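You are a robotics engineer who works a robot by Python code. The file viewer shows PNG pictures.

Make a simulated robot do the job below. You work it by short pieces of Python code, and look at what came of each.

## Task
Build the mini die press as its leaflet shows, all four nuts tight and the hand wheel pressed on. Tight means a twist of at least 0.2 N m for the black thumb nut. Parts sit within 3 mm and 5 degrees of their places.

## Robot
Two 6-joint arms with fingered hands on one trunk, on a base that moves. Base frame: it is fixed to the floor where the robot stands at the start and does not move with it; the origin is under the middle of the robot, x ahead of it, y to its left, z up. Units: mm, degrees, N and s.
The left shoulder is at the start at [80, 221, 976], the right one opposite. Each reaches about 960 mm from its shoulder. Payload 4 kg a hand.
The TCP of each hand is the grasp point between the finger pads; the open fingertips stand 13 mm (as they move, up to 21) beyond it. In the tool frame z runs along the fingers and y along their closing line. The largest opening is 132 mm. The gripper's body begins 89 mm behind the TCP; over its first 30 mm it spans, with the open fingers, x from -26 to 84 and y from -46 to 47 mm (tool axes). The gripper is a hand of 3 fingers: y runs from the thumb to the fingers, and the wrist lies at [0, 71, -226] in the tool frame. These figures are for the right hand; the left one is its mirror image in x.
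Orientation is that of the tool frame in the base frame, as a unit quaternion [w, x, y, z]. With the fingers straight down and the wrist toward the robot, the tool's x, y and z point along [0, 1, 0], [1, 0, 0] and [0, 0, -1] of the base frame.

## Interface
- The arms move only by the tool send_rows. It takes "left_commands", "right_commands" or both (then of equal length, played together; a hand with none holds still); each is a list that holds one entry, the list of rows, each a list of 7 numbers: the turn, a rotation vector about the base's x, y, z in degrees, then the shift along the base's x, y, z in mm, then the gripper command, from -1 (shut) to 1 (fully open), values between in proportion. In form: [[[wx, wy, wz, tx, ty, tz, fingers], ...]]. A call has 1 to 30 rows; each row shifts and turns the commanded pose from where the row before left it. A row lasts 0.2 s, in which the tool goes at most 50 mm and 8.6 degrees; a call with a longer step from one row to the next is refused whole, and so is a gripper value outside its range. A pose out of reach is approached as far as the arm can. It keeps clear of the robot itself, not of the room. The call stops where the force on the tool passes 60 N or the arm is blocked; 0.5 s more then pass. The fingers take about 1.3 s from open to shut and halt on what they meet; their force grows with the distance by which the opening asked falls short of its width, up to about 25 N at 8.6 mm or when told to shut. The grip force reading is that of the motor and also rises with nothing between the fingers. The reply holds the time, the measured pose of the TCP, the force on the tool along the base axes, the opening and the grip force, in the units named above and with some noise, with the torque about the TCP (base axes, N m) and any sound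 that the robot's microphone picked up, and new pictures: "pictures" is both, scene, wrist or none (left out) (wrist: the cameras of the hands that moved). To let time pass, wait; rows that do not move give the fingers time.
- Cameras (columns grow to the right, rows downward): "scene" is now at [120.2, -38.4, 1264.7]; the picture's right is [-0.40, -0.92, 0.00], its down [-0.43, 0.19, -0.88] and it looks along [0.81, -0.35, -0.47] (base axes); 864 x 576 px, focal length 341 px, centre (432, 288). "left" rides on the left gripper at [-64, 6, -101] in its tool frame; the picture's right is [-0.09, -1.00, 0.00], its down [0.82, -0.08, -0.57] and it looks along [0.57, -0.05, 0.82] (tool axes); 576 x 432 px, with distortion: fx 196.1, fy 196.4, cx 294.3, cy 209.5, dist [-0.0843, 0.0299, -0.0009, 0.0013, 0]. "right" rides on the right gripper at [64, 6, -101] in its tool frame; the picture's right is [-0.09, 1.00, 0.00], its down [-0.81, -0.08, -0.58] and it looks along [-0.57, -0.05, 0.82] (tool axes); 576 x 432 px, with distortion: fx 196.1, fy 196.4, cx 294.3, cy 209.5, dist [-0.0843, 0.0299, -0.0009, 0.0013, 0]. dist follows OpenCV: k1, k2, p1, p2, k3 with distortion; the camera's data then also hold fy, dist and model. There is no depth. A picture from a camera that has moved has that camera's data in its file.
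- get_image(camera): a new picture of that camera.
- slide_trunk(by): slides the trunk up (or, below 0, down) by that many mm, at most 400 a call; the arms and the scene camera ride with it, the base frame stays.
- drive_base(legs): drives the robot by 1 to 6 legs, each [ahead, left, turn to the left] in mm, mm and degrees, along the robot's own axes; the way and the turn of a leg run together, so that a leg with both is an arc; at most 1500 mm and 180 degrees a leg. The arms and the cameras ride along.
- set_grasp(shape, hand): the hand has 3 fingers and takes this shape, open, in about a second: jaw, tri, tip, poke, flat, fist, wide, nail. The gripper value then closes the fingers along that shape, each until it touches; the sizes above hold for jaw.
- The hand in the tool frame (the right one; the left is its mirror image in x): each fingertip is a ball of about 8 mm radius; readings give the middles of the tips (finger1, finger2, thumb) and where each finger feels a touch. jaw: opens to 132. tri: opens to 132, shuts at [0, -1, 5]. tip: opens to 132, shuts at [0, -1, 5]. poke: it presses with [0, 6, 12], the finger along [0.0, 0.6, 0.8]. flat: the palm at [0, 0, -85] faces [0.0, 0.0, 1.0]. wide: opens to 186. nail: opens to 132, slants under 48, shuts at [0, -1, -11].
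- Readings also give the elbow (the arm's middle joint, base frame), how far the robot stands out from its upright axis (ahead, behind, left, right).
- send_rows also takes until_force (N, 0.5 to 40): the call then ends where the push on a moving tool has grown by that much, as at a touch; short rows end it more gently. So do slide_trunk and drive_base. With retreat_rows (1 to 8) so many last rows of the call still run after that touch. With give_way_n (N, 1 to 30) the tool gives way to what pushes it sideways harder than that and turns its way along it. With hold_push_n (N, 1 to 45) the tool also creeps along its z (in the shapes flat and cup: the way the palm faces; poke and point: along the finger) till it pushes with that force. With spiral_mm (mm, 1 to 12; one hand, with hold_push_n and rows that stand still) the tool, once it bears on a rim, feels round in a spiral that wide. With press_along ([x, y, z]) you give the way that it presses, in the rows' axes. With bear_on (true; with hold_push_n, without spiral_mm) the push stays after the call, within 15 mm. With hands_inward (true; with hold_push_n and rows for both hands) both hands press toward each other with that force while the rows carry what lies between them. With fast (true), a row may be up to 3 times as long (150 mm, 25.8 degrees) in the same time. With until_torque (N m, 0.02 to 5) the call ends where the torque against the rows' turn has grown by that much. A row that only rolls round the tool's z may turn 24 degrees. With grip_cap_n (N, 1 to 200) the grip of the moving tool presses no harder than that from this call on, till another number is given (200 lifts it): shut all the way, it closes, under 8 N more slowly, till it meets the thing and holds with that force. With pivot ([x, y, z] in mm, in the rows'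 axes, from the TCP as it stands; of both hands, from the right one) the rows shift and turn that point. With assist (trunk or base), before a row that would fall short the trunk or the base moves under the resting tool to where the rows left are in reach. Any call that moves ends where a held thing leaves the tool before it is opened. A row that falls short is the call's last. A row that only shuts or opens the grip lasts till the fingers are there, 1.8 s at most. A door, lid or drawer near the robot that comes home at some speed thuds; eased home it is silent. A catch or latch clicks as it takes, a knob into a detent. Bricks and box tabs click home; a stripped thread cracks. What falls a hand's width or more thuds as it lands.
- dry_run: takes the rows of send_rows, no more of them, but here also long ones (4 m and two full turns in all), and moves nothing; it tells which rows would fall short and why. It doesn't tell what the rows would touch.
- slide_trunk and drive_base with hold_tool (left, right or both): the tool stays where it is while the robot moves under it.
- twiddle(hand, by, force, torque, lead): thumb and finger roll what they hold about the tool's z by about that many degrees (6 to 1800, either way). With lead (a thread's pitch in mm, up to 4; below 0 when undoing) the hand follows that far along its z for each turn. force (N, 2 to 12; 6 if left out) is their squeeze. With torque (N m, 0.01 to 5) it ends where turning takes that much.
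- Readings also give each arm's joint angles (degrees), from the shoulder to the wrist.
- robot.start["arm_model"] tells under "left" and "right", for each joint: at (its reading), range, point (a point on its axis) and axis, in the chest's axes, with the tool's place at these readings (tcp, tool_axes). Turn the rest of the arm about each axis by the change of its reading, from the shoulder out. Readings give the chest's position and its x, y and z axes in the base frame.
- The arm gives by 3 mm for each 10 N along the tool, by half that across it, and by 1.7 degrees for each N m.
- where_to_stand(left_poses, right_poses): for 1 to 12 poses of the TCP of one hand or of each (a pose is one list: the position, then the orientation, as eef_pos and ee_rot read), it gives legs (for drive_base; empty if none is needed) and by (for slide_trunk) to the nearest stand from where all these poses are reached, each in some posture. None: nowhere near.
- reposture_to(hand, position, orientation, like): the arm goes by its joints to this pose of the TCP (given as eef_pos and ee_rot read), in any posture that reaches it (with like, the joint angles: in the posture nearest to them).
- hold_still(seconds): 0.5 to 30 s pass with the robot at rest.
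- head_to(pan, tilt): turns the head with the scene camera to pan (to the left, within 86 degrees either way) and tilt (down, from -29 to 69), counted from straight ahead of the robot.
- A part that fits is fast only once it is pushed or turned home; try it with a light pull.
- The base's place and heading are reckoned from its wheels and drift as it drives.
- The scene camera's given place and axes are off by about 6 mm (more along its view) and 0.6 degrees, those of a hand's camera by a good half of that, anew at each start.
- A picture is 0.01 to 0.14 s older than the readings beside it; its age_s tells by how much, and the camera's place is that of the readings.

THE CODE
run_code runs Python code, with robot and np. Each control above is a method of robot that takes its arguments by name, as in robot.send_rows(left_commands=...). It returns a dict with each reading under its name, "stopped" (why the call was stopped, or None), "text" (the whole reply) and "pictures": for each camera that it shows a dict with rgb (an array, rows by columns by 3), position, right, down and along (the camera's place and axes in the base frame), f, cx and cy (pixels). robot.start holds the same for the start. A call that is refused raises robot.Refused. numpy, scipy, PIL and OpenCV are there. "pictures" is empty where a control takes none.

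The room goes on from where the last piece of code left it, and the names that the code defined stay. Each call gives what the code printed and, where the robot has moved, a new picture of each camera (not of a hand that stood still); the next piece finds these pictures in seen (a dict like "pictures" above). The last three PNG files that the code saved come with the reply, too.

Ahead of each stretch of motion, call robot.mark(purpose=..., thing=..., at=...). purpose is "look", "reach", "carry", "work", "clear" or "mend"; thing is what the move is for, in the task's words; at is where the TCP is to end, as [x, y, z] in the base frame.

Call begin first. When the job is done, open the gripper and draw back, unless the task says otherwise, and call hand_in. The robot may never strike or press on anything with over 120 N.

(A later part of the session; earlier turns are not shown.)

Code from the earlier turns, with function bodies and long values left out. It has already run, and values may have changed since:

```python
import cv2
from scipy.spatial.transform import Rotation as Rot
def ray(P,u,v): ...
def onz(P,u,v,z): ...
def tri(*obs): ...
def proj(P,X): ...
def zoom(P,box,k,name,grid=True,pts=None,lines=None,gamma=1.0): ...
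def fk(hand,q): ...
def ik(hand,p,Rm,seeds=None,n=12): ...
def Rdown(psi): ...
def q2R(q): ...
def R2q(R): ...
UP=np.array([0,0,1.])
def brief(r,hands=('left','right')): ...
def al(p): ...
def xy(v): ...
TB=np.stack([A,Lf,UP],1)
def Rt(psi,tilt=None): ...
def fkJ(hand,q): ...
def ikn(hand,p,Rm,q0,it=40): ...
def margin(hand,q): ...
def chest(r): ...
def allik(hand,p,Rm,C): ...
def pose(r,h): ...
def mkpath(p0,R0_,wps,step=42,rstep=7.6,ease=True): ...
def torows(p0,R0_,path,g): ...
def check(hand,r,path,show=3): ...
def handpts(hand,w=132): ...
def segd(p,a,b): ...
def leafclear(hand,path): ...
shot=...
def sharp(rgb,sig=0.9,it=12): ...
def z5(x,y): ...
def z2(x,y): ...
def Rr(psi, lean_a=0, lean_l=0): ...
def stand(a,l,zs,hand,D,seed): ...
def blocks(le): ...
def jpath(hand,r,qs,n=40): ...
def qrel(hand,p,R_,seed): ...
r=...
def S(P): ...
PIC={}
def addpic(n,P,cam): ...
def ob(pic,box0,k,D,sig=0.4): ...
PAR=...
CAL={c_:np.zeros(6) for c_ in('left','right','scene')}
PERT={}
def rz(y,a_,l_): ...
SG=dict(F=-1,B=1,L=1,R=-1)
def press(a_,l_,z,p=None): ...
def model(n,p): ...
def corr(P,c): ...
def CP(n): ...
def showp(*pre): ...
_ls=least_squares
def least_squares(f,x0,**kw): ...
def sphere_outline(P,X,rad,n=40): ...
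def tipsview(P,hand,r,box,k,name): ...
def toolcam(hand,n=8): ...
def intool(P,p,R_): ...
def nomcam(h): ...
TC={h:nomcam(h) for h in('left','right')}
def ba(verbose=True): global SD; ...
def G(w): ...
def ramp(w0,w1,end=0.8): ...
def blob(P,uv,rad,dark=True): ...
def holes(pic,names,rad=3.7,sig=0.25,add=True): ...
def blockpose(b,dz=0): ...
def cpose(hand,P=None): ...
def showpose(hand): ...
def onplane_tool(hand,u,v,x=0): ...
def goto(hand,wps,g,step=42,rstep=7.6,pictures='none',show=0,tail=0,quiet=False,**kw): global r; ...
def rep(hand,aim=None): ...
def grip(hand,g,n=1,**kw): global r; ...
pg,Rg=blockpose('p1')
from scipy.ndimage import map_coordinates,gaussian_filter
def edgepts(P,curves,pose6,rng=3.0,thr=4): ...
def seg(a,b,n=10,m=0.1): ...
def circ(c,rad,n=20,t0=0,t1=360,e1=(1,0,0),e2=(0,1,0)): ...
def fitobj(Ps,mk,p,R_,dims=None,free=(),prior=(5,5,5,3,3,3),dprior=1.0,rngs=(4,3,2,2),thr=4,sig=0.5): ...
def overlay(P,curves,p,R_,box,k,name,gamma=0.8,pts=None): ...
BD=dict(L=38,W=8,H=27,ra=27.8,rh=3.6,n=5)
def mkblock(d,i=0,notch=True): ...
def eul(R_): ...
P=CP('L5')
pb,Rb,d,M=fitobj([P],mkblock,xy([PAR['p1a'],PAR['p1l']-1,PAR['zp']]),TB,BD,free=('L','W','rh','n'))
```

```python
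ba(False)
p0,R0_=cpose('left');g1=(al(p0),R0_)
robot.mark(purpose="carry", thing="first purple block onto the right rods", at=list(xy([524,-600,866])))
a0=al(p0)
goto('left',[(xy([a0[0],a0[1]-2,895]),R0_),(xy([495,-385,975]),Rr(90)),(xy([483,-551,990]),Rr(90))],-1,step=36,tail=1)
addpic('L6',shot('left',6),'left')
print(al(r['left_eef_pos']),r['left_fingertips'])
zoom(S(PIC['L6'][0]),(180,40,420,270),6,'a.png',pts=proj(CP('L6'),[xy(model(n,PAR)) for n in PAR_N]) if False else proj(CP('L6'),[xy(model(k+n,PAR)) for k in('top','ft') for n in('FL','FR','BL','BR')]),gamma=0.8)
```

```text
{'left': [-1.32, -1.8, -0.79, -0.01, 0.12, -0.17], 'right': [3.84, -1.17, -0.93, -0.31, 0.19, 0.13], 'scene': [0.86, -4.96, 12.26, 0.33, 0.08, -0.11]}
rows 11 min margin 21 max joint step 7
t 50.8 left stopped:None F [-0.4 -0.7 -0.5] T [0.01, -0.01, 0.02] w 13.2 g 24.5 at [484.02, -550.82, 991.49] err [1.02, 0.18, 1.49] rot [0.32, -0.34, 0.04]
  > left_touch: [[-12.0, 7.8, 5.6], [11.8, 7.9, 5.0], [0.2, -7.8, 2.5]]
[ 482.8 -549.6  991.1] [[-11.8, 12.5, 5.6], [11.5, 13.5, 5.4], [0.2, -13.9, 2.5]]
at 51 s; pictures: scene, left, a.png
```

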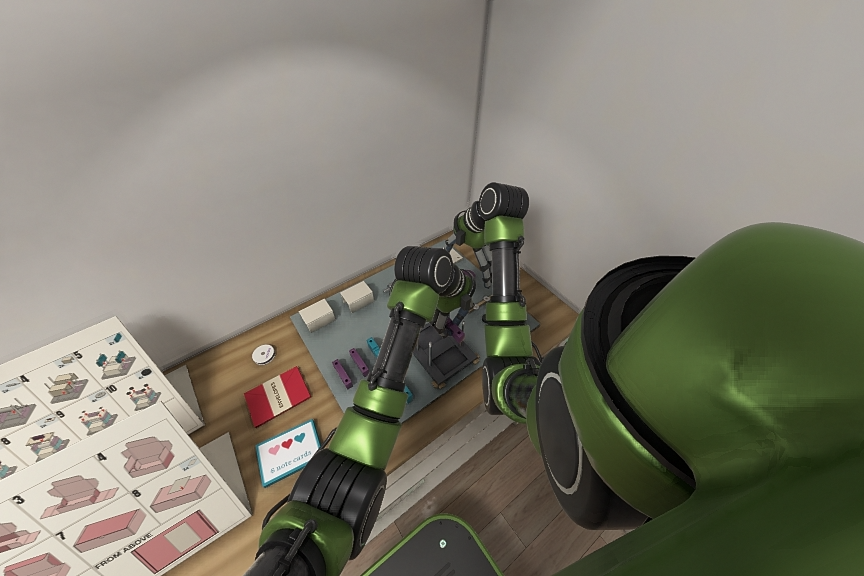

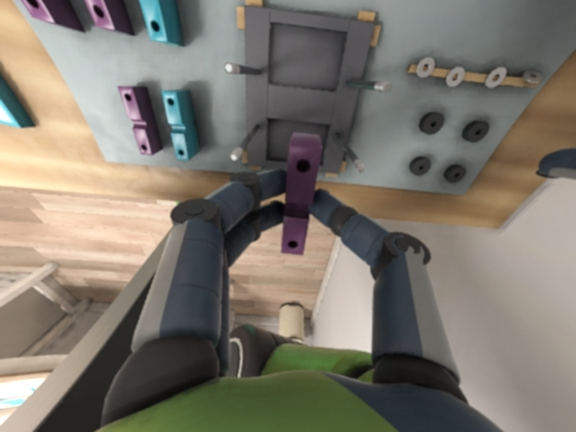

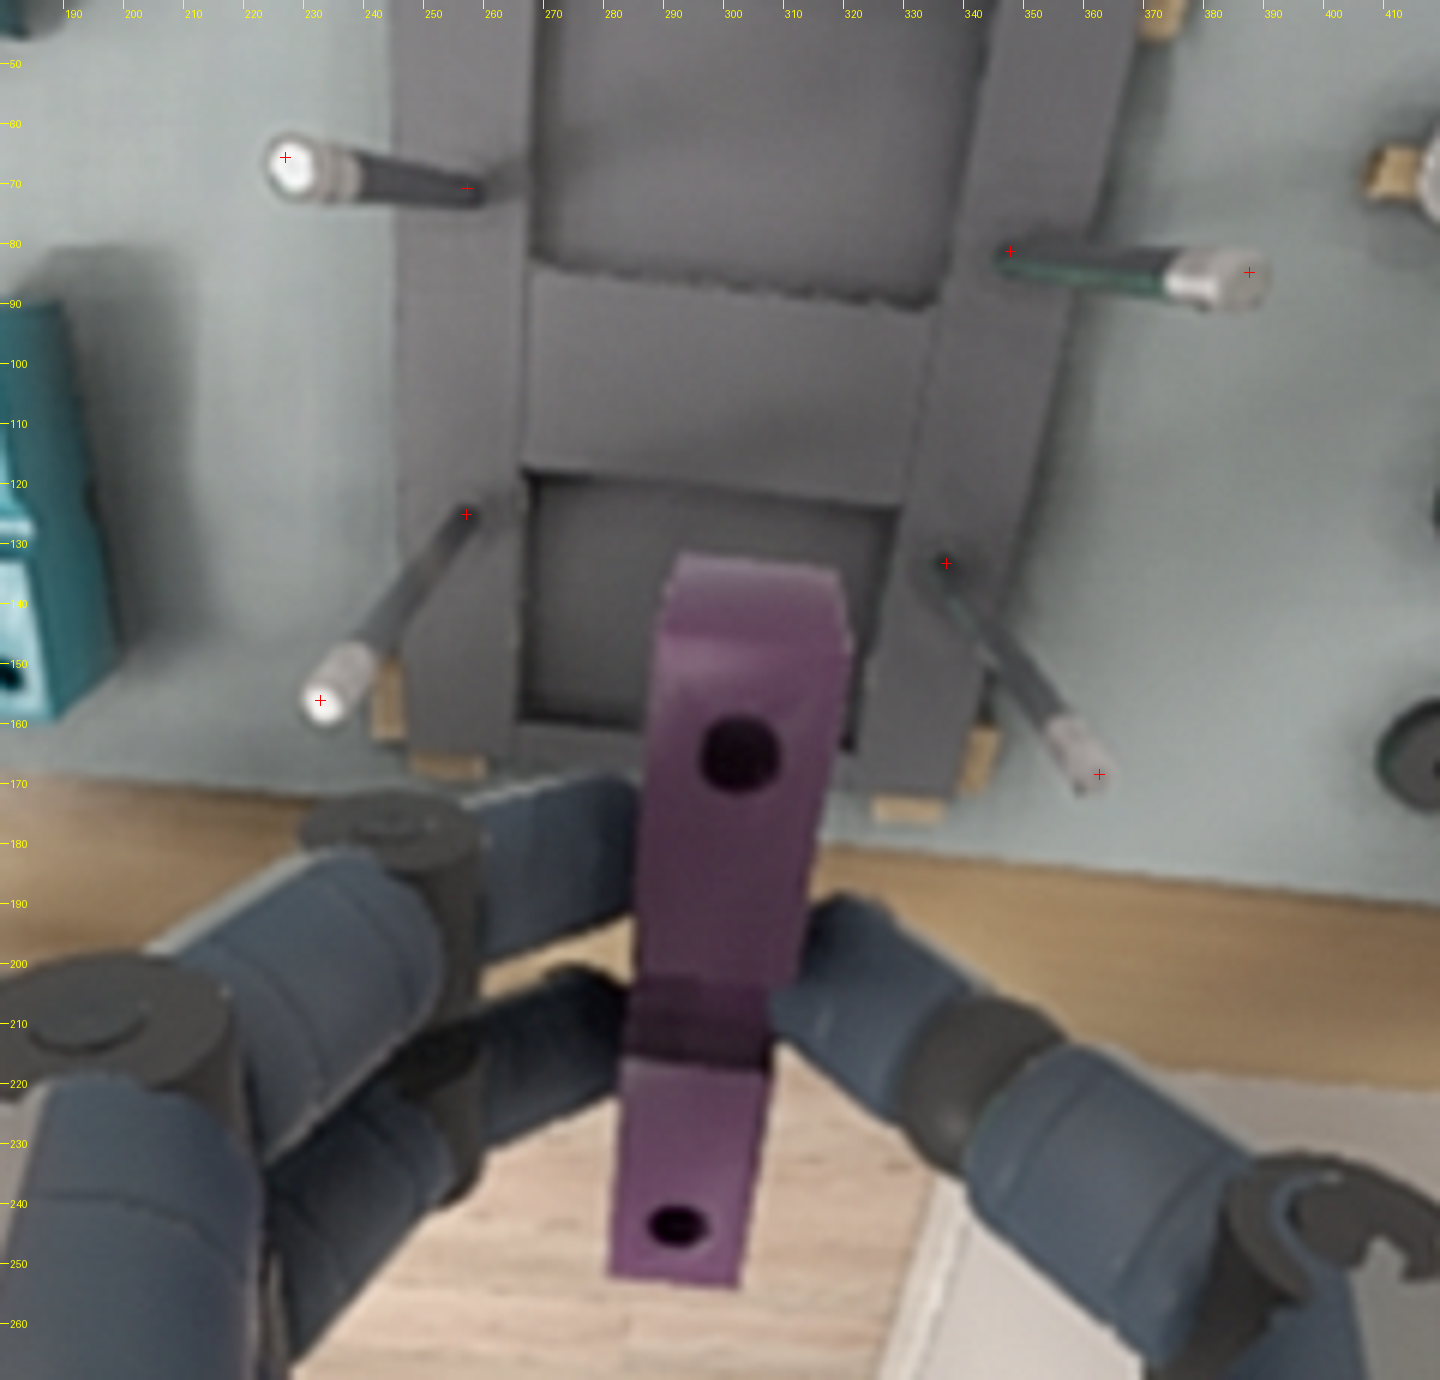

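```python
ob('L6',(180,40),6,dict(topBL=(291,166),topFL=(323,706),topBR=(1243,280),topFR=(1091,774)),0.3)
ob('L6',(180,40),6,dict(ftBL=(471,192),ftFL=(468,518),ftBR=(1012,257),ftFR=(944,564),pkFiL=(523,466),pkFiR=(899,508),pkFoL=(516,722),pkBiL=(529,260),pkBiR=(934,311),baseFR=(955,793)),0.5)
holes('L6',['p2B','p2F','t1B','t1F','t2F','p4F','p3F'],sig=0.35)
holes('L6',['n1','n2','n3','n4'],rad=3,sig=0.5)
ba();showp('c','z','r','p','yaw','h')
P=CP('L6');ph,Rh=cpose('left')
p1_,R1_=g1;rel=(R1_.T@(xy([PAR['p1a'],PAR['p1l']-1,PAR['zp']])-xy(p1_)),R1_.T@TB)
def mkblock2(d,i=0): return mkblock(d)+[seg((d['L'],-d['W'],-d['H']),(d['L'],d['W'],-d['H']),10)]
BD.update(L=37.3,W=7.8,rh=3.35,n=5.2,H=26,ra=PAR['ra'])
pb,Rb,d,M=fitobj([P],mkblock2,ph+Rh@rel[0],Rh@rel[1],BD,free=('L','W','rh','n','H'),prior=(3,3,1.5,3,1.5,3))
print(al(pb),eul(Rb),'in tool',Rh.T@(pb-ph));overlay(P,mkblock2(d),pb,Rb,(250,120,350,270),8,'a.png')
```

```text
p2B pred [126.6  96.1] d 1.23 0.98 r_mm 3.30
p2F pred [142.9 146.6] d 0.73 0.29 r_mm 3.23
t1B pred [169.5 100.6] d 0.88 1.06 r_mm 3.31
t1F pred [180.1 151.6] d 0.54 0.51 r_mm 3.34
t2F pred [153.9  24.2] d 1.06 1.61 r_mm 3.69
p4F pred [96.6  9.5] d 1.58 1.42 r_mm 3.82
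p3F pred [28.3 -1.8] d 4.94 4.72 r_mm 3.53
n1 pred [435.3 122.7] d -2.32 1.19 r_mm 2.96
n2 pred [479.6 131. ] d -1.94 0.88 r_mm 2.95
n3 pred [422.9 166.2] d -2.08 1.12 r_mm 2.85
n4 pred [458.4 173.8] d -1.84 0.97 r_mm 2.86
L2 rms 0.30 [0.22, 0.39, 0.38, -0.04, -0.01, 0.02] []
L3 rms 0.35 [0.7, -0.11, 0.31, 0.04, 0.04, -0.02] []
R2 rms 0.24 [0.25, 0.29, -0.52, -0.0, 0.02, 0.02] []
R3 rms 0.24 [0.07, -0.07, 0.54, -0.03, -0.0, -0.0] []
P8 rms 0.32 [-0.0, -0.06, 0.04, 0.01, 0.0, -0.0] []
L4 rms 0.49 [-0.15, -0.56, 0.39, -0.03, 0.0, -0.02] [('p1B', [-0.0, -0.6])]
L5 rms 0.13 [-0.69, -0.04, -0.56, 0.01, 0.03, -0.04] []
L6 rms 0.39 [0.06, -0.01, -0.72, 0.03, -0.05, 0.02] [('p4F', [0.6, 0.9]), ('p3F', [-0.6, -1.2])]
{'left': [-0.91, -1.82, -1.01, 0.01, 0.0, -0.18], 'right': [3.97, -1.21, -0.8, -0.3, 0.18, 0.24], 'scene': [-0.02, -4.45, 12.72, 0.34, 0.15, -0.04]}
{'left': [[-0.3, -1.0], [0.2, 0.5], [-0.8, 1.8]], 'right': [[0.1, -1.1], [-0.5, -0.1], [-0.2, -0.1]]}
ca=524.1(0.6) cl=-551.3(0.5) yaw=-0.2(0.1) zb=843.9(0.8) hl=78.2(0.3) hw=62.1(0.3) pi=17.8(0.2) po=69.7(0.2) pw=37.8(0.2) ra=27.9(0.1) rl=48.8(0.1) zr=953.1(0.7) zp=855.8(0.8) zt=863.8(0.8) zm=829.0(1.3) zpl=837.2(1.4) zn=843.8(1.1) p1a=499.6(0.6) p1l=-305.0(0.6) p1y=-0.5(0.2) p2a=490.5(0.6) p2l=-359.4(0.6) p2y=-0.6(0.3) p3a=606.1(0.6) p3l=-314.2(0.6) p3y=-0.2(0.4) p4a=610.3(0.6) p4l=-363.0(0.6) p4y=-0.4(0.4) pla=785.5(1.0) pll=-757.6(0.8) ply=-0.3(0.3)
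fit n=131 med 0.21px dx [0.9, 0.05, 2.16, -3.7, -0.91, -0.58] sd [0.3, 0.06, 0.49, 0.41, 0.35, 0.1] {'L': np.float64(37.3), 'W': np.float64(7.81), 'rh': np.float64(3.34), 'n': np.float64(5.14), 'H': np.float64(25.34)}
[ 485.4 -551.  1000.2] [-3.23, -1.48, -0.07] in tool [-1.4 -0.1 -8.8]
at 51 s; pictures: a.png
```

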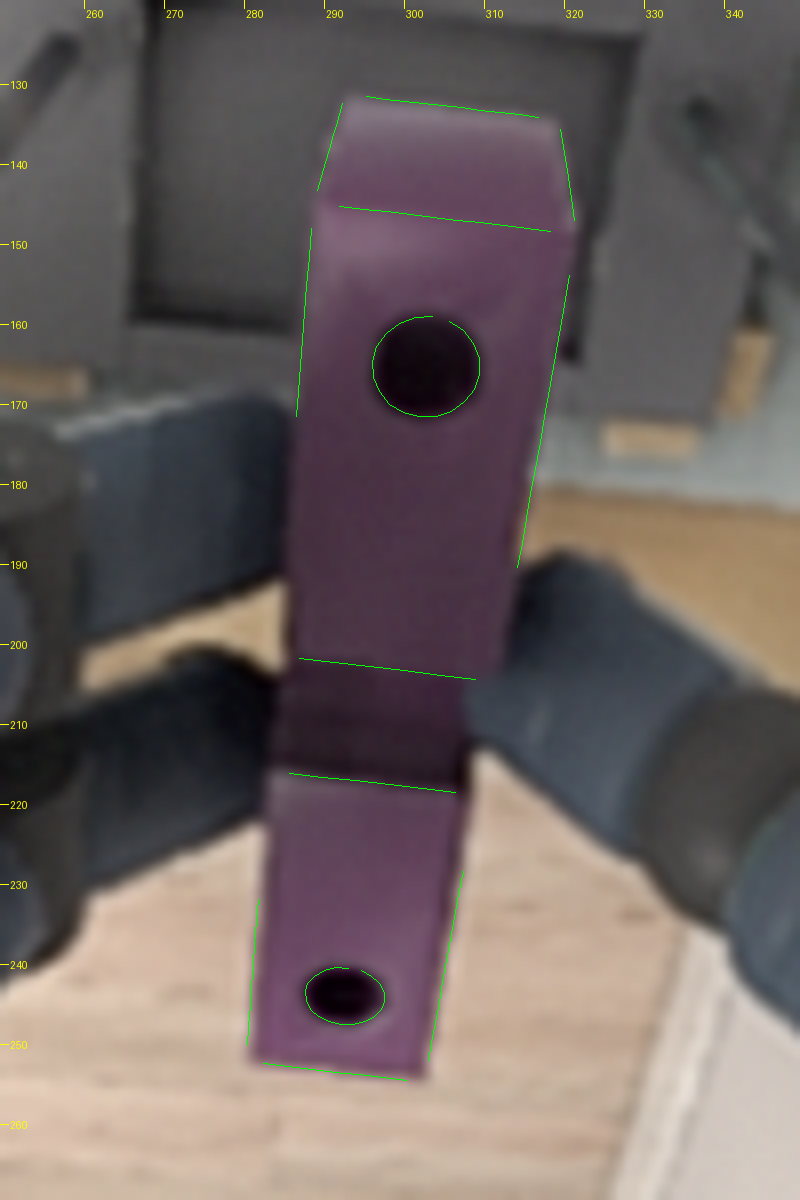

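```python
BD.update(H=25.5)
for pr,fr in(((3,3,3,3,0.1,3),('L','W','rh','n','H')),((3,3,0.2,3,0.1,3),('L','W','rh','n','H','ra')),((3,3,3,3,3,3),('L','W','rh','n','H'))):
    pb_,Rb_,d_,M=fitobj([P],mkblock2,ph+Rh@rel[0],Rh@rel[1],BD,free=fr,prior=pr)
    print('  ',al(pb_),eul(Rb_),'bottom',al(pb_+Rb_@[0,0,-d_['H']]))
def rodcurves(P,X0,rad,z0,z1):
    cs=[]
    for sg in(1,-1):
        v=X0-P['position'];v[2]=0;D=np.linalg.norm(v);v/=D;n=np.cross(UP,v)
        off=sg*n*rad*np.sqrt(1-(rad/D)**2)-v*rad*rad/D
        cs.append(seg(off+[0,0,z0],off+[0,0,z1],14,0))
    return cs
for n in('FL','FR','BL','BR'):
    X0=xy(model('top'+n,PAR))
    for z0,z1 in((-13,-2),(-70,-22)):
        print(n,z0,end=' ');fitobj([P],lambda d,i:rodcurves(P,X0.copy(),d['r'],z0,z1),X0,np.eye(3),dict(r=2.7),free=('r',),prior=(1,1,.01,.01,.01,.01),rngs=(2,2))
zoom(S(P),(210,50,270,175),10,'a.png',gamma=1.2)
```

```text
fit n=131 med 0.23px dx [0.42, -0.01, 1.28, -3.74, -0.14, -0.63] sd [0.23, 0.06, 0.36, 0.38, 0.19, 0.1] {'L': np.float64(37.38), 'W': np.float64(7.91), 'rh': np.float64(3.36), 'n': np.float64(5.16), 'H': np.float64(26.88)}
   [ 484.9 -551.   999.4] [-3.27, -0.7, -0.13] bottom [ 485.2 -552.6  972.5]
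fit n=131 med 0.23px dx [-0.47, -0.11, 0.02, -3.74, -0.13, -0.63] sd [0.16, 0.05, 0.2, 0.38, 0.18, 0.1] {'L': np.float64(37.88), 'W': np.float64(8.01), 'rh': np.float64(3.41), 'n': np.float64(5.23), 'H': np.float64(27.25), 'ra': np.float64(28.23)}
   [ 484.  -551.1  998.1] [-3.27, -0.69, -0.13] bottom [ 484.4 -552.7  970.9]
fit n=131 med 0.22px dx [1.03, 0.07, 2.37, -3.66, -1.08, -0.57] sd [0.3, 0.06, 0.5, 0.42, 0.35, 0.09] {'L': np.float64(37.28), 'W': np.float64(7.78), 'rh': np.float64(3.33), 'n': np.float64(5.14), 'H': np.float64(24.95)}
   [ 485.5 -550.9 1000.5] [-3.19, -1.64, -0.06] bottom [ 486.2 -552.3  975.6]
FL -13 fit n=28 med 0.14px dx [-0.01, -0.07, 0.0, 0.0, -0.0, 0.0] sd [0.95, 0.31, 0.01, 0.01, 0.01, 0.01] {'r': np.float64(2.91)}
FL -70 fit n=28 med 0.11px dx [-0.08, -0.26, 0.0, 0.0, -0.0, 0.0] sd [0.96, 0.31, 0.01, 0.01, 0.01, 0.01] {'r': np.float64(2.66)}
FR -13 fit n=25 med 0.08px dx [-0.08, 0.05, 0.0, 0.0, 0.0, -0.0] sd [0.41, 0.92, 0.01, 0.01, 0.01, 0.01] {'r': np.float64(3.04)}
FR -70 fit n=25 med 0.32px dx [-0.01, -0.0, 0.0, -0.0, -0.0, 0.0] sd [0.42, 0.92, 0.01, 0.01, 0.01, 0.01] {'r': np.float64(2.52)}
BL -13 fit n=27 med 0.59px dx [-0.05, 0.02, 0.0, -0.0, 0.0, -0.0] sd [0.31, 0.95, 0.01, 0.01, 0.01, 0.01] {'r': np.float64(1.83)}
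BL -70 fit n=28 med 0.12px dx [-0.01, -0.0, 0.0, 0.0, -0.0, -0.0] sd [0.31, 0.95, 0.01, 0.01, 0.01, 0.01] {'r': np.float64(2.73)}
BR -13 fit n=25 med 0.16px dx [0.15, 0.04, -0.0, -0.0, 0.0, -0.0] sd [0.39, 0.93, 0.01, 0.01, 0.01, 0.01] {'r': np.float64(2.24)}
BR -70 fit n=22 med 0.31px dx [-0.46, -0.16, -0.0, -0.0, 0.0, -0.0] sd [0.39, 0.96, 0.01, 0.01, 0.01, 0.01] {'r': np.float64(2.79)}
at 51 s; pictures: a.png
```

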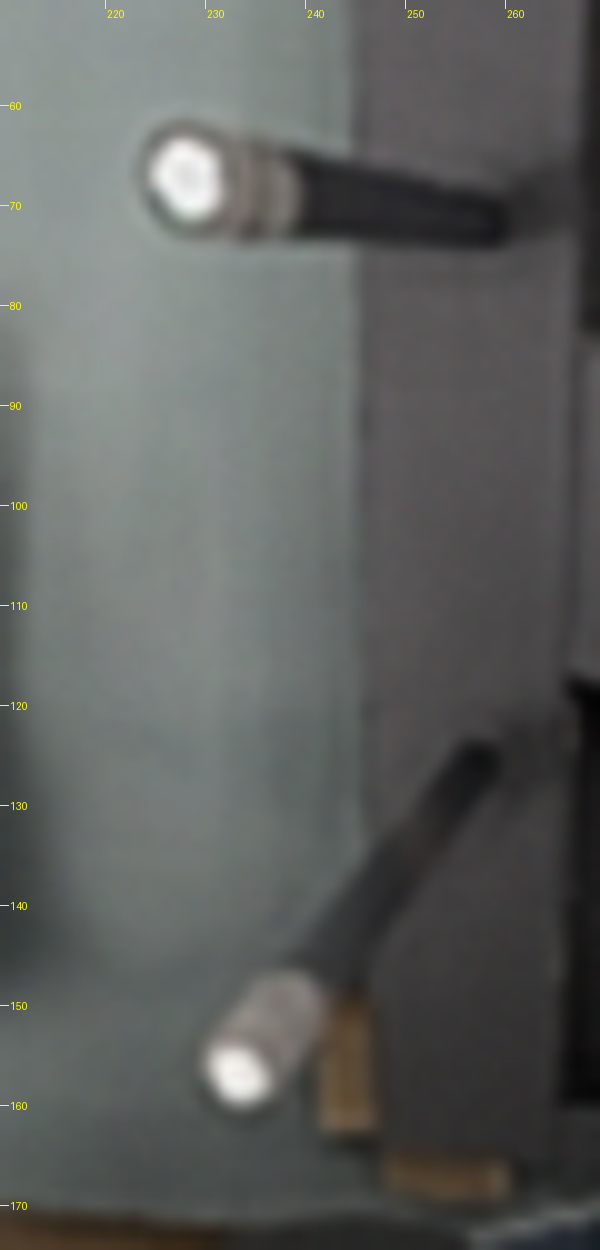

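```python
def goto2(L,Rg_,step=42,rstep=7.6,tail=0,**kw):
    """L,Rg_: (wps,g[,delay rows])"""
    global r
    RW={}
    for hand,sp in(('left',L),('right',Rg_)):
        p0,R0_=cpose(hand);path=mkpath(p0,R0_,sp[0],sp[3] if len(sp)>3 else step,rstep);g=sp[1]
        gs=[g((i+1)/len(path)) for i in range(len(path))] if callable(g) else [g]*len(path)
        if len(path)>3: check(hand,r,path,0)
        RW[hand]=[[0,0,0,0,0,0,gs[0]]]*(sp[2] if len(sp)>2 else 0)+torows(p0,R0_,path,gs)
    n=max(len(v) for v in RW.values())+tail
    for h in RW: RW[h]+=[[0,0,0,0,0,0,RW[h][-1][6]]]*(n-len(RW[h]))
    for i in range(0,n,30):
        r=robot.send_rows(left_commands=[RW['left'][i:i+30]],right_commands=[RW['right'][i:i+30]],**kw)
        if r['stopped']:break
    rep('left',L[0][-1]);rep('right',Rg_[0][-1])
def eR(x,y,z): return TB@Rot.from_euler('xyz',[x,y,z],degrees=True).as_matrix()
def handfor(rel,p_obj,R_obj):
    Rh=R_obj@rel[1].T;return p_obj-Rh@rel[0],Rh
def relof(hand,p_obj,R_obj,P=None):
    ph,Rh=cpose(hand,P);return Rh.T@(p_obj-ph),Rh.T@R_obj
Pc=CP('L6');off=Pc['position']-corr(PIC['L6'][0],CAL['left'])['position'];print('pert',al(off))
relb=relof('left',xy([485.1,-552.6,972.4])-off,eR(-3.27,-0.5,-0.13));print(relb[0])
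def onrods(side,z): return xy(press(0,SG[side]*PAR['rl'],z)),eR(0,0,PAR['yaw'])
tg=handfor(relb,*onrods('R',PAR['zr']+4));print(al(tg[0]))
RPARK=(xy([570,-785,1000]),Rr(-170))
goto2(([(tg[0]+[0,0,12],tg[1]),tg],-1,1,20),([RPARK],1),tail=1)
addpic('L7',shot('left',6),'left')
ph,Rh=cpose('left');pb=ph+Rh@relb[0];Rb=Rh@relb[1];print('block bottom',al(pb),eul(Rb),'target',al(onrods('R',0)[0]))
P=CP('L7')
def rodlines(P): return [proj(P,C+xy(model('top'+n,PAR))) for n in('FL','FR','BL','BR') for C in rodcurves(P,xy(model('top'+n,PAR)),2.8,-109,0)]
zoom(S(P),(140,70,380,270),6,'a.png',lines=rodlines(P),gamma=0.8)
```

```text
pert [ 0.4 -0.   0.6]
[-0.5 -1.9 19.7]
[ 523.4 -599.5  976.8]
rows 5 min margin 24 max joint step 10
rows 4 min margin 17 max joint step 4
t 52.5 left stopped:None F [-0.3 -0.5 -0.8] T [0.0, -0.04, 0.0] w 13.2 g 24.8 at [525.05, -600.27, 975.34] err [1.64, -0.82, -1.49] rot [-0.22, -0.03, -0.01]
  > left_touch: [[-11.2, 7.9, 4.5], [12.2, 7.9, 5.6], [0.0, -8.3, 3.6]]
t 52.5 right stopped:None F [ 0.2 -0.8  0.3] T [-0.02, 0.02, 0.02] w 132.0 g 0.1 at [569.05, -785.59, 999.18] err [-0.95, -0.59, -0.82] rot [-0.02, 0.04, -0.16]
  > left_touch: [[-11.2, 7.9, 4.5], [12.2, 7.9, 5.6], [0.0, -8.3, 3.6]]
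block bottom [ 525.5 -601.   955.6] [-0.22, -0.03, -0.22] target [ 523.9 -600.1    0. ]
at 53 s; pictures: scene, right, left, a.png
```

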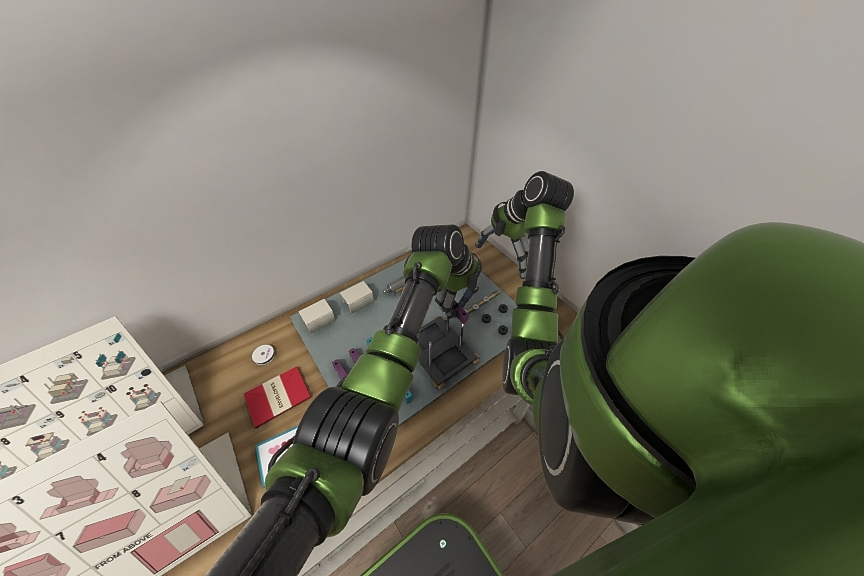

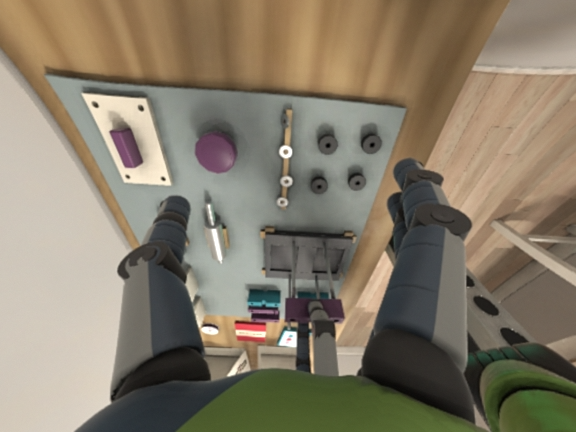

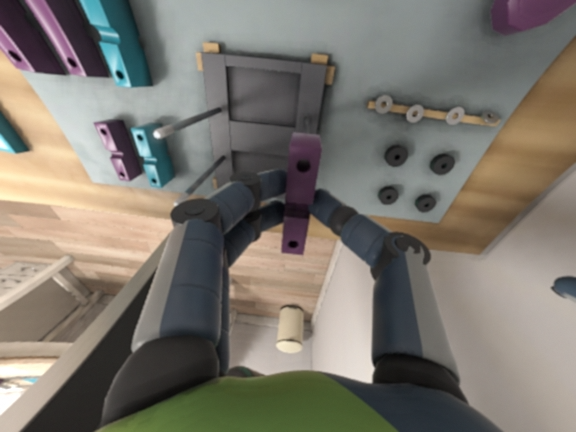

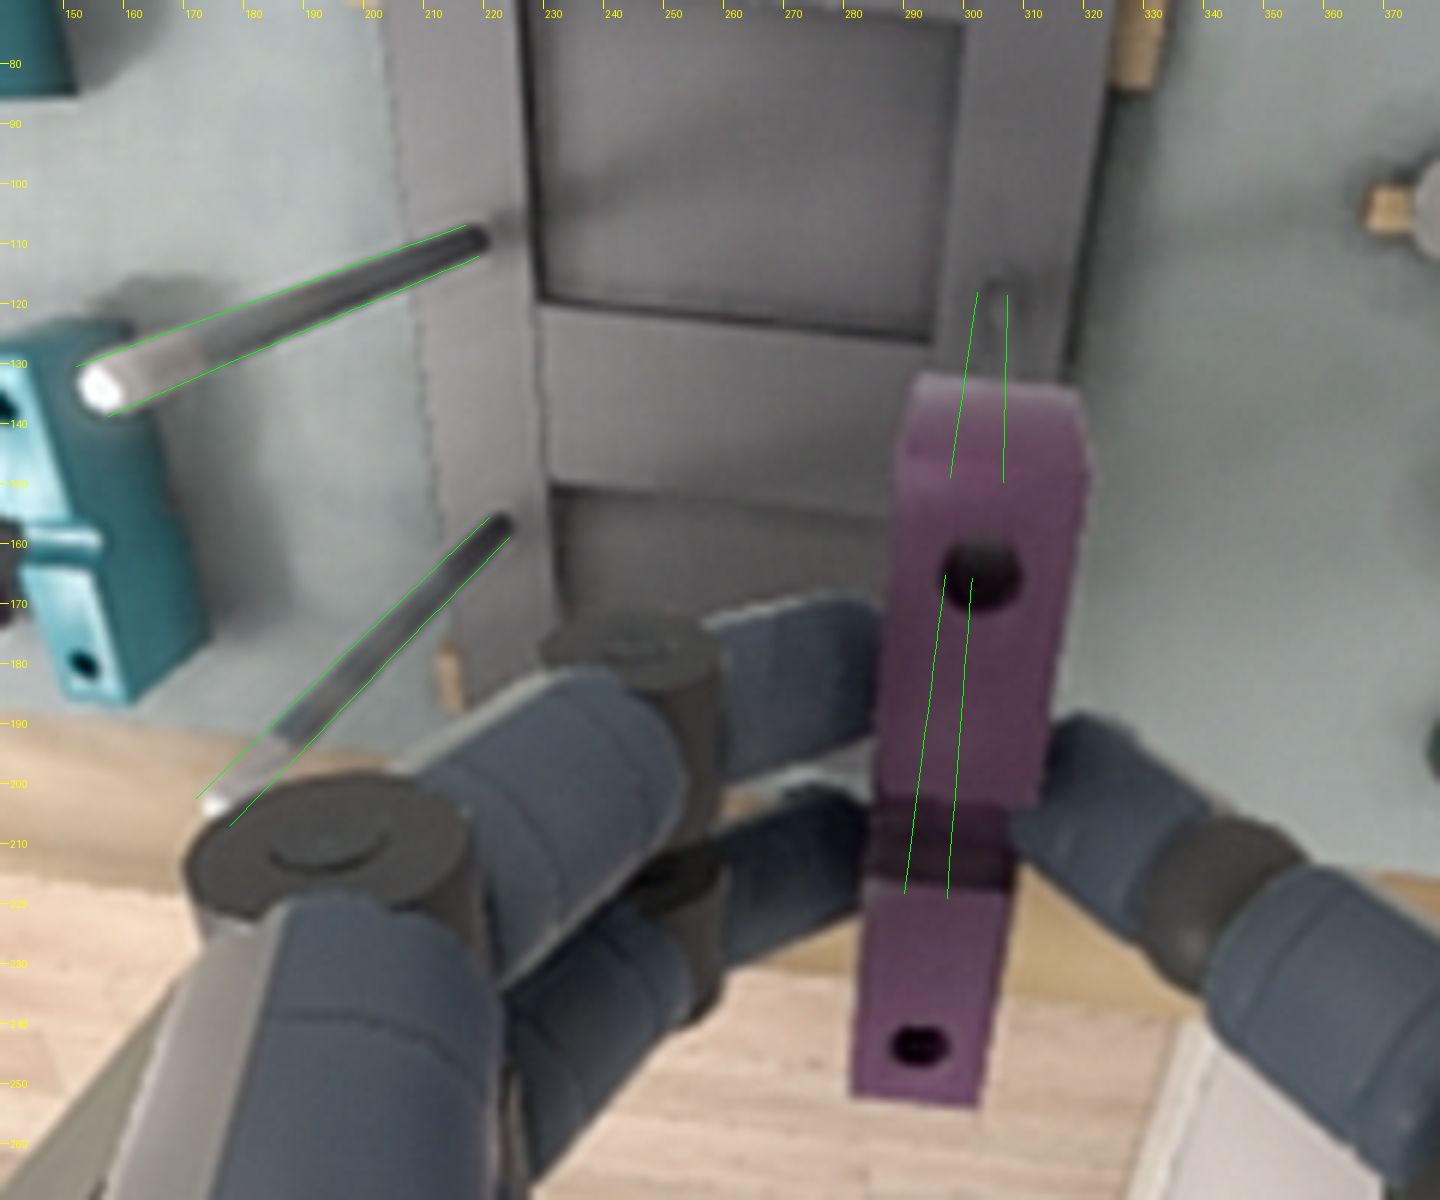

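```python
ob('L7',(140,70),6,dict(topBL=(100,387)),0.3);ob('L7',(140,70),6,dict(ftBL=(475,239),ftFL=(499,526),pkBiL=(539,304),pkFiL=(549,484),pkBiR=(934,346)),0.5)
holes('L7',['t1F','t2F','n1','n2','n3','n4'],rad=3.3,sig=0.4)
ba(False);print(PERT['L7'].round(2))
tg=handfor(relb,*onrods('R',PAR['zr']+1.5));print('aim',al(tg[0]),'reading',al(r['left_eef_pos']))
goto('left',[tg],-1,tail=1);print('reading',al(r['left_eef_pos']))
```

```text
t1F pred [153.  180.8] d 0.60 -0.45 r_mm 3.04
t2F pred [118.3  74.7] d 1.22 -0.24 r_mm 3.32
n1 pred [396.4 157.2] d 0.24 -0.43 r_mm 3.03
n2 pred [443.2 165.7] d 0.32 -0.14 r_mm 3.07
n3 pred [388.2 197.3] d 0.23 -0.38 r_mm 2.95
n4 pred [426.1 205. ] d 0.19 -0.09 r_mm 2.85
{'left': [-0.98, -1.75, -0.99, 0.03, -0.0, -0.21], 'right': [3.94, -1.28, -0.79, -0.3, 0.18, 0.23], 'scene': [0.09, -4.38, 12.45, 0.35, 0.14, -0.05]}
[-0.3  0.3 -0.2  0.  -0.  -0. ]
aim [ 523.4 -599.5  974.1] reading [ 524.4 -600.8  975.5]
t 53.1 left stopped:None F [-0.1  0.3  0.1] T [-0.01, 0.0, 0.0] w 13.2 g 24.9 at [521.81, -600.1, 973.89] err [-1.59, -0.55, -0.17] rot [-0.27, 0.02, 0.15]
  > left_touch: [[-11.4, 7.9, 5.4], [11.5, 8.3, 6.1], [0.8, -8.1, 3.3]]
reading [ 522.2 -599.5  974.1]
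at 53 s; pictures: scene
```

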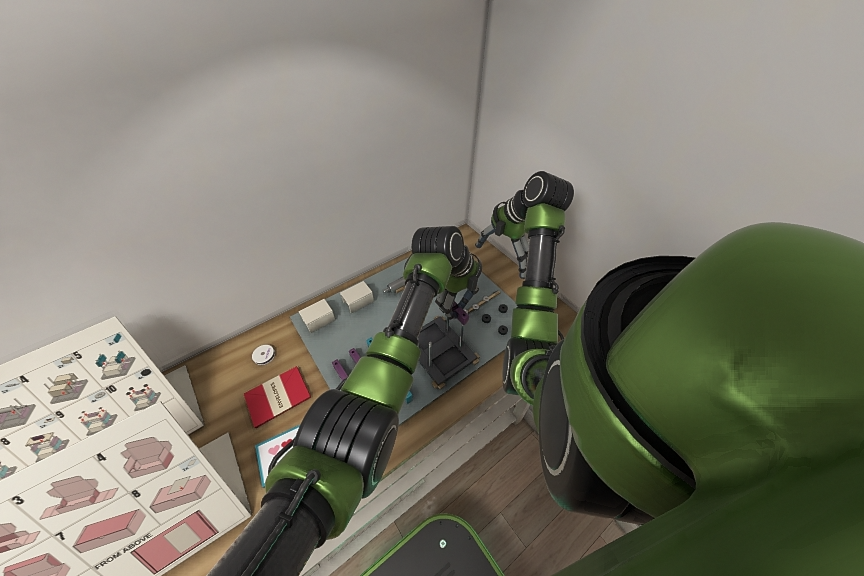

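```python
def rowsrel(hand,steps,g,**kw):
    """steps: list of (da,dl,dz) or (ra,rl,rz,da,dl,dz) in table axes"""
    global r
    rows=[]
    for i,st in enumerate(steps):
        st=np.array(st,float)
        if len(st)==3: st=np.r_[0,0,0,st]
        rows.append([float(x) for x in np.r_[TB@st[:3],TB@st[3:],g if np.isscalar(g) else g[i]]])
    r=robot.send_rows(**{hand+'_commands':[rows]},**kw);rep(hand)
def objnow(hand,rel):
    ph,Rh=cpose(hand);pb=ph+Rh@rel[0];Rb=Rh@rel[1];print('  obj',np.round(al(pb),2).tolist(),eul(Rb));return pb,Rb
rowsrel('left',[(1.2,0.3,0),(0,0,-1),(0,0,-2),(0,0,-2),(0,0,-2),(0,0,-2)],-1,until_force=4)
objnow('left',relb);print(al(onrods('R',PAR['zr'])[0]))
```

```text
t 54.7 left stopped:None F [ 0.6 -1.5  0.1] T [-0.05, -0.01, -0.03] w 13.2 g 24.7 at [523.2, -599.14, 965.43]
  > left_touch: [[-11.3, 8.2, 3.6], [11.9, 7.9, 5.1], [0.4, -8.0, 2.7]]
  obj [523.71, -599.85, 945.69] [-0.26, -0.04, -0.11]
[ 523.9 -600.2  952.8]
at 55 s; pictures: scene, left
```

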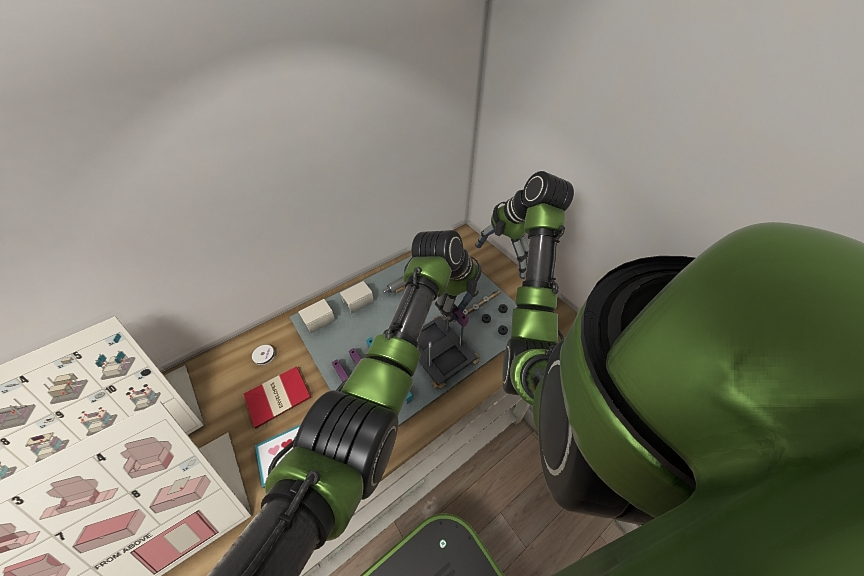

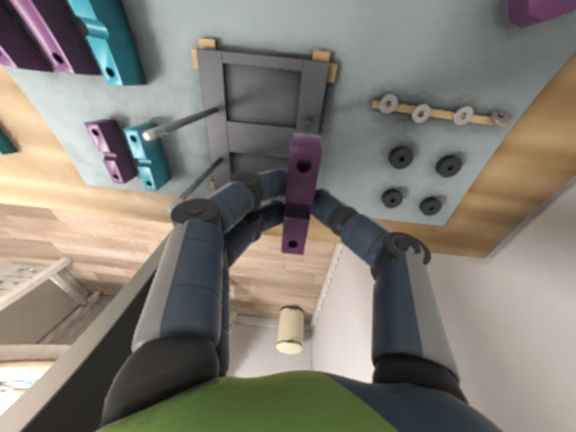

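```python
rowsrel('left',[(0,-0.03,-12)]*8+[(0,0,-2.5)]*3,-1,until_force=5)
objnow('left',relb);print(PAR['zb'])
```

```text
t 58.7 left stopped:None F [ 0.5 -3.   0.8] T [-0.05, -0.01, 0.0] w 13.2 g 25.3 at [522.2, -599.78, 875.03]
  > left_touch: [[-10.7, 7.0, 4.0], [12.7, 7.5, 5.1], [0.1, -8.1, 3.3]]
  > left hand out of reach, approached as far as the arm can: row 8 (row 8: the arm is stretched; short by 8.0 mm and 0.0 degrees)
  obj [522.65, -600.44, 855.28] [-0.09, 0.13, -0.18]
843.702422795969
at 59 s; pictures: scene, left
```

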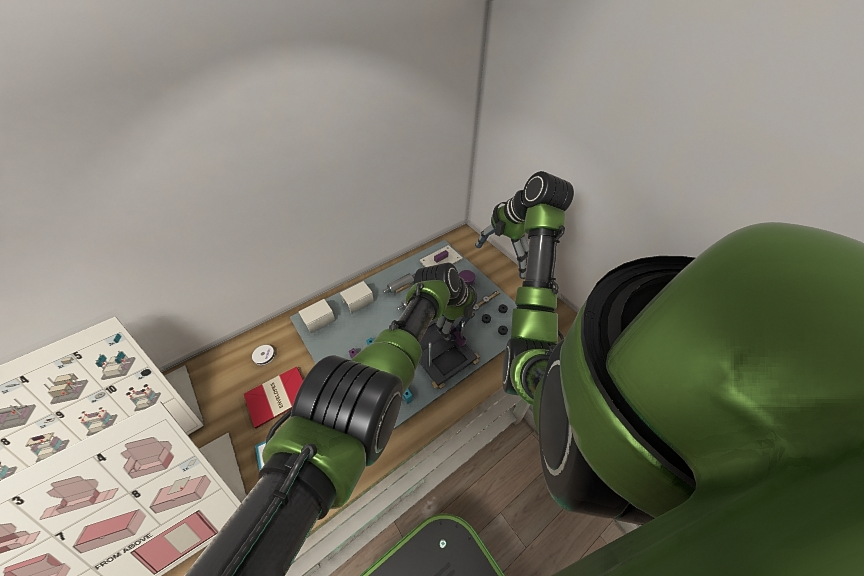

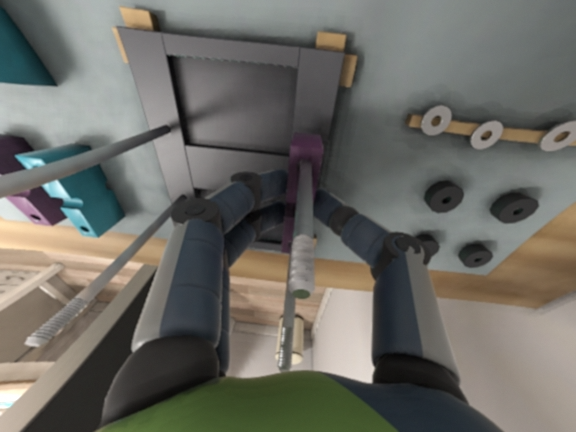

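```python
print(r['left_joint angles'])
r=robot.slide_trunk(by=-14,until_force=5);rep('left');objnow('left',relb);print(al(r['chest position']))
```

```text
[-55.3, 62.2, 0.0, 13.0, 27.5, -47.2, 131.7]
t 60.4 left stopped:None F [-0.9 -1.  -0.3] T [-0.06, -0.02, -0.02] w 13.9 g 24.9 at [522.89, -600.4, 861.87]
  > left_touch: [[-11.3, 6.7, 3.8], [11.8, 6.6, 3.8], [-0.9, -9.7, 2.2]]
  obj [523.35, -601.04, 842.13] [-0.04, 0.09, -0.14]
[  63.5 -210.7 1359.7]
at 60 s; pictures: scene, right, left
```

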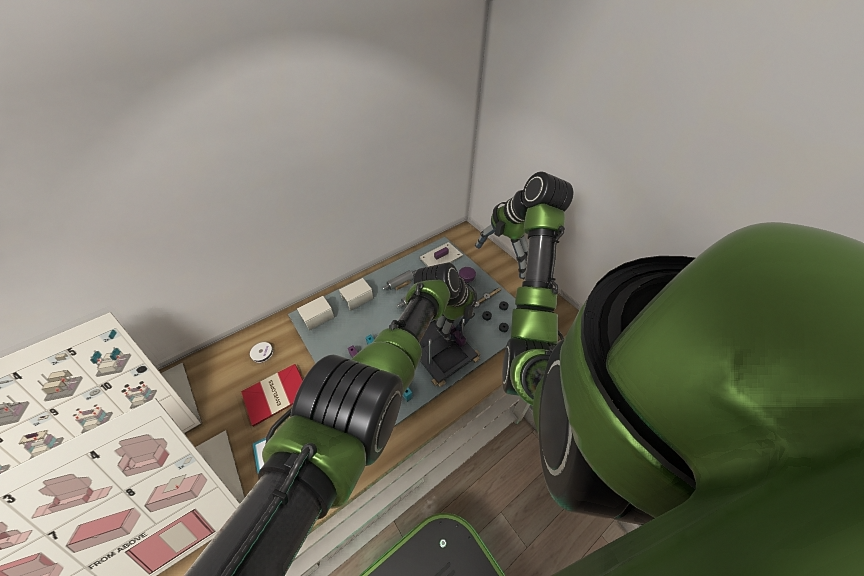

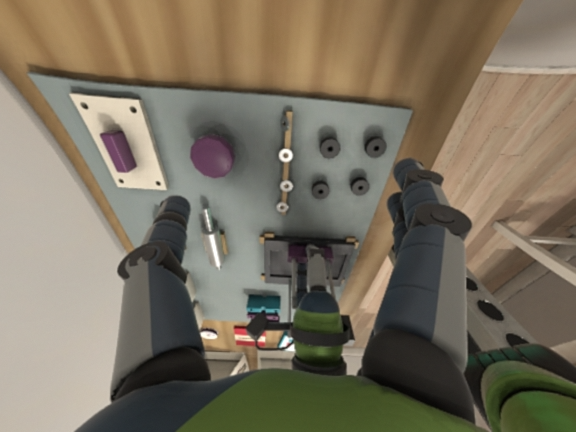

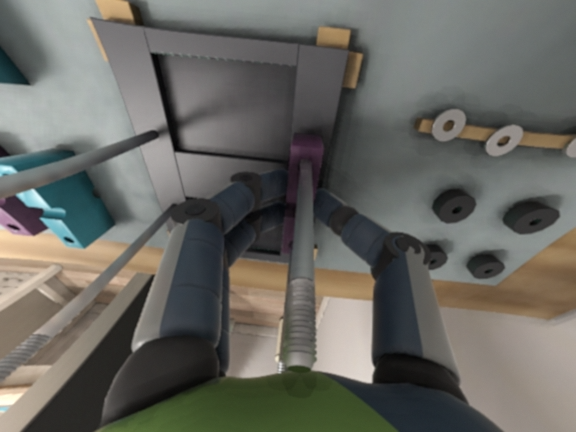

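```python
robot.mark(purpose="clear", thing="first purple block", at=list(xy([523,-600,975])))
grip('left',G(27),1)
addpic('L8',shot('left',3),'left')
p0,R0_=cpose('left');a0=al(p0)
pg,Rg=blockpose('p2',-1);ag=al(pg)
robot.mark(purpose="reach", thing="second purple block (notch up)", at=list(pg))
goto('left',[(xy([a0[0],a0[1],930]),R0_),(xy([a0[0]-1,a0[1]+8,978]),R0_),(xy([505,-480,990]),Rg),(xy([ag[0],ag[1]-12,945]),Rg),(xy([ag[0],ag[1],882]),Rg)],G(26),step=40,tail=1)
addpic('L9',shot('left'),'left')
holes('L9',['p2B','p2F','t1B','p4F','t2F','p3F'],add=False)
zoom(S(PIC['L8'][0]),(240,110,380,290),6,'a.png',gamma=0.7)
```

```text
t 61.7 left stopped:None F [-0.9 -0.3  0. ] T [-0.01, 0.0, 0.02] w 27.1 g 0.1 at [522.52, -599.97, 859.6]
  tips [[-11.1, 22.4, 4.9], [11.9, 21.5, 4.9], [-0.3, -22.0, 4.1]]
rows 12 min margin 21 max joint step 13
t 64.6 left stopped:None F [-0.1 -0.1 -0.3] T [0.0, 0.0, 0.02] w 26.5 g 0.0 at [491.64, -356.47, 887.52] err [1.22, 2.84, 5.52] rot [0.18, -0.05, 0.02]
p2B pred [304.5 145.6] d 1.70 0.99 r_mm 3.34
p2F pred [296.2 212.2] d 1.70 -0.22 r_mm 3.06
t1B pred [382.7 156.4] d 1.81 0.26 r_mm 3.28
p4F pred [324.8  22.9] d 2.48 -0.15 r_mm 3.96
t2F pred [424.9  41.6] d 2.52 0.18 r_mm 3.83
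p3F pred [229.9  23.9] d 1.69 -0.73 r_mm 3.83
at 65 s; pictures: scene, left, a.png
```

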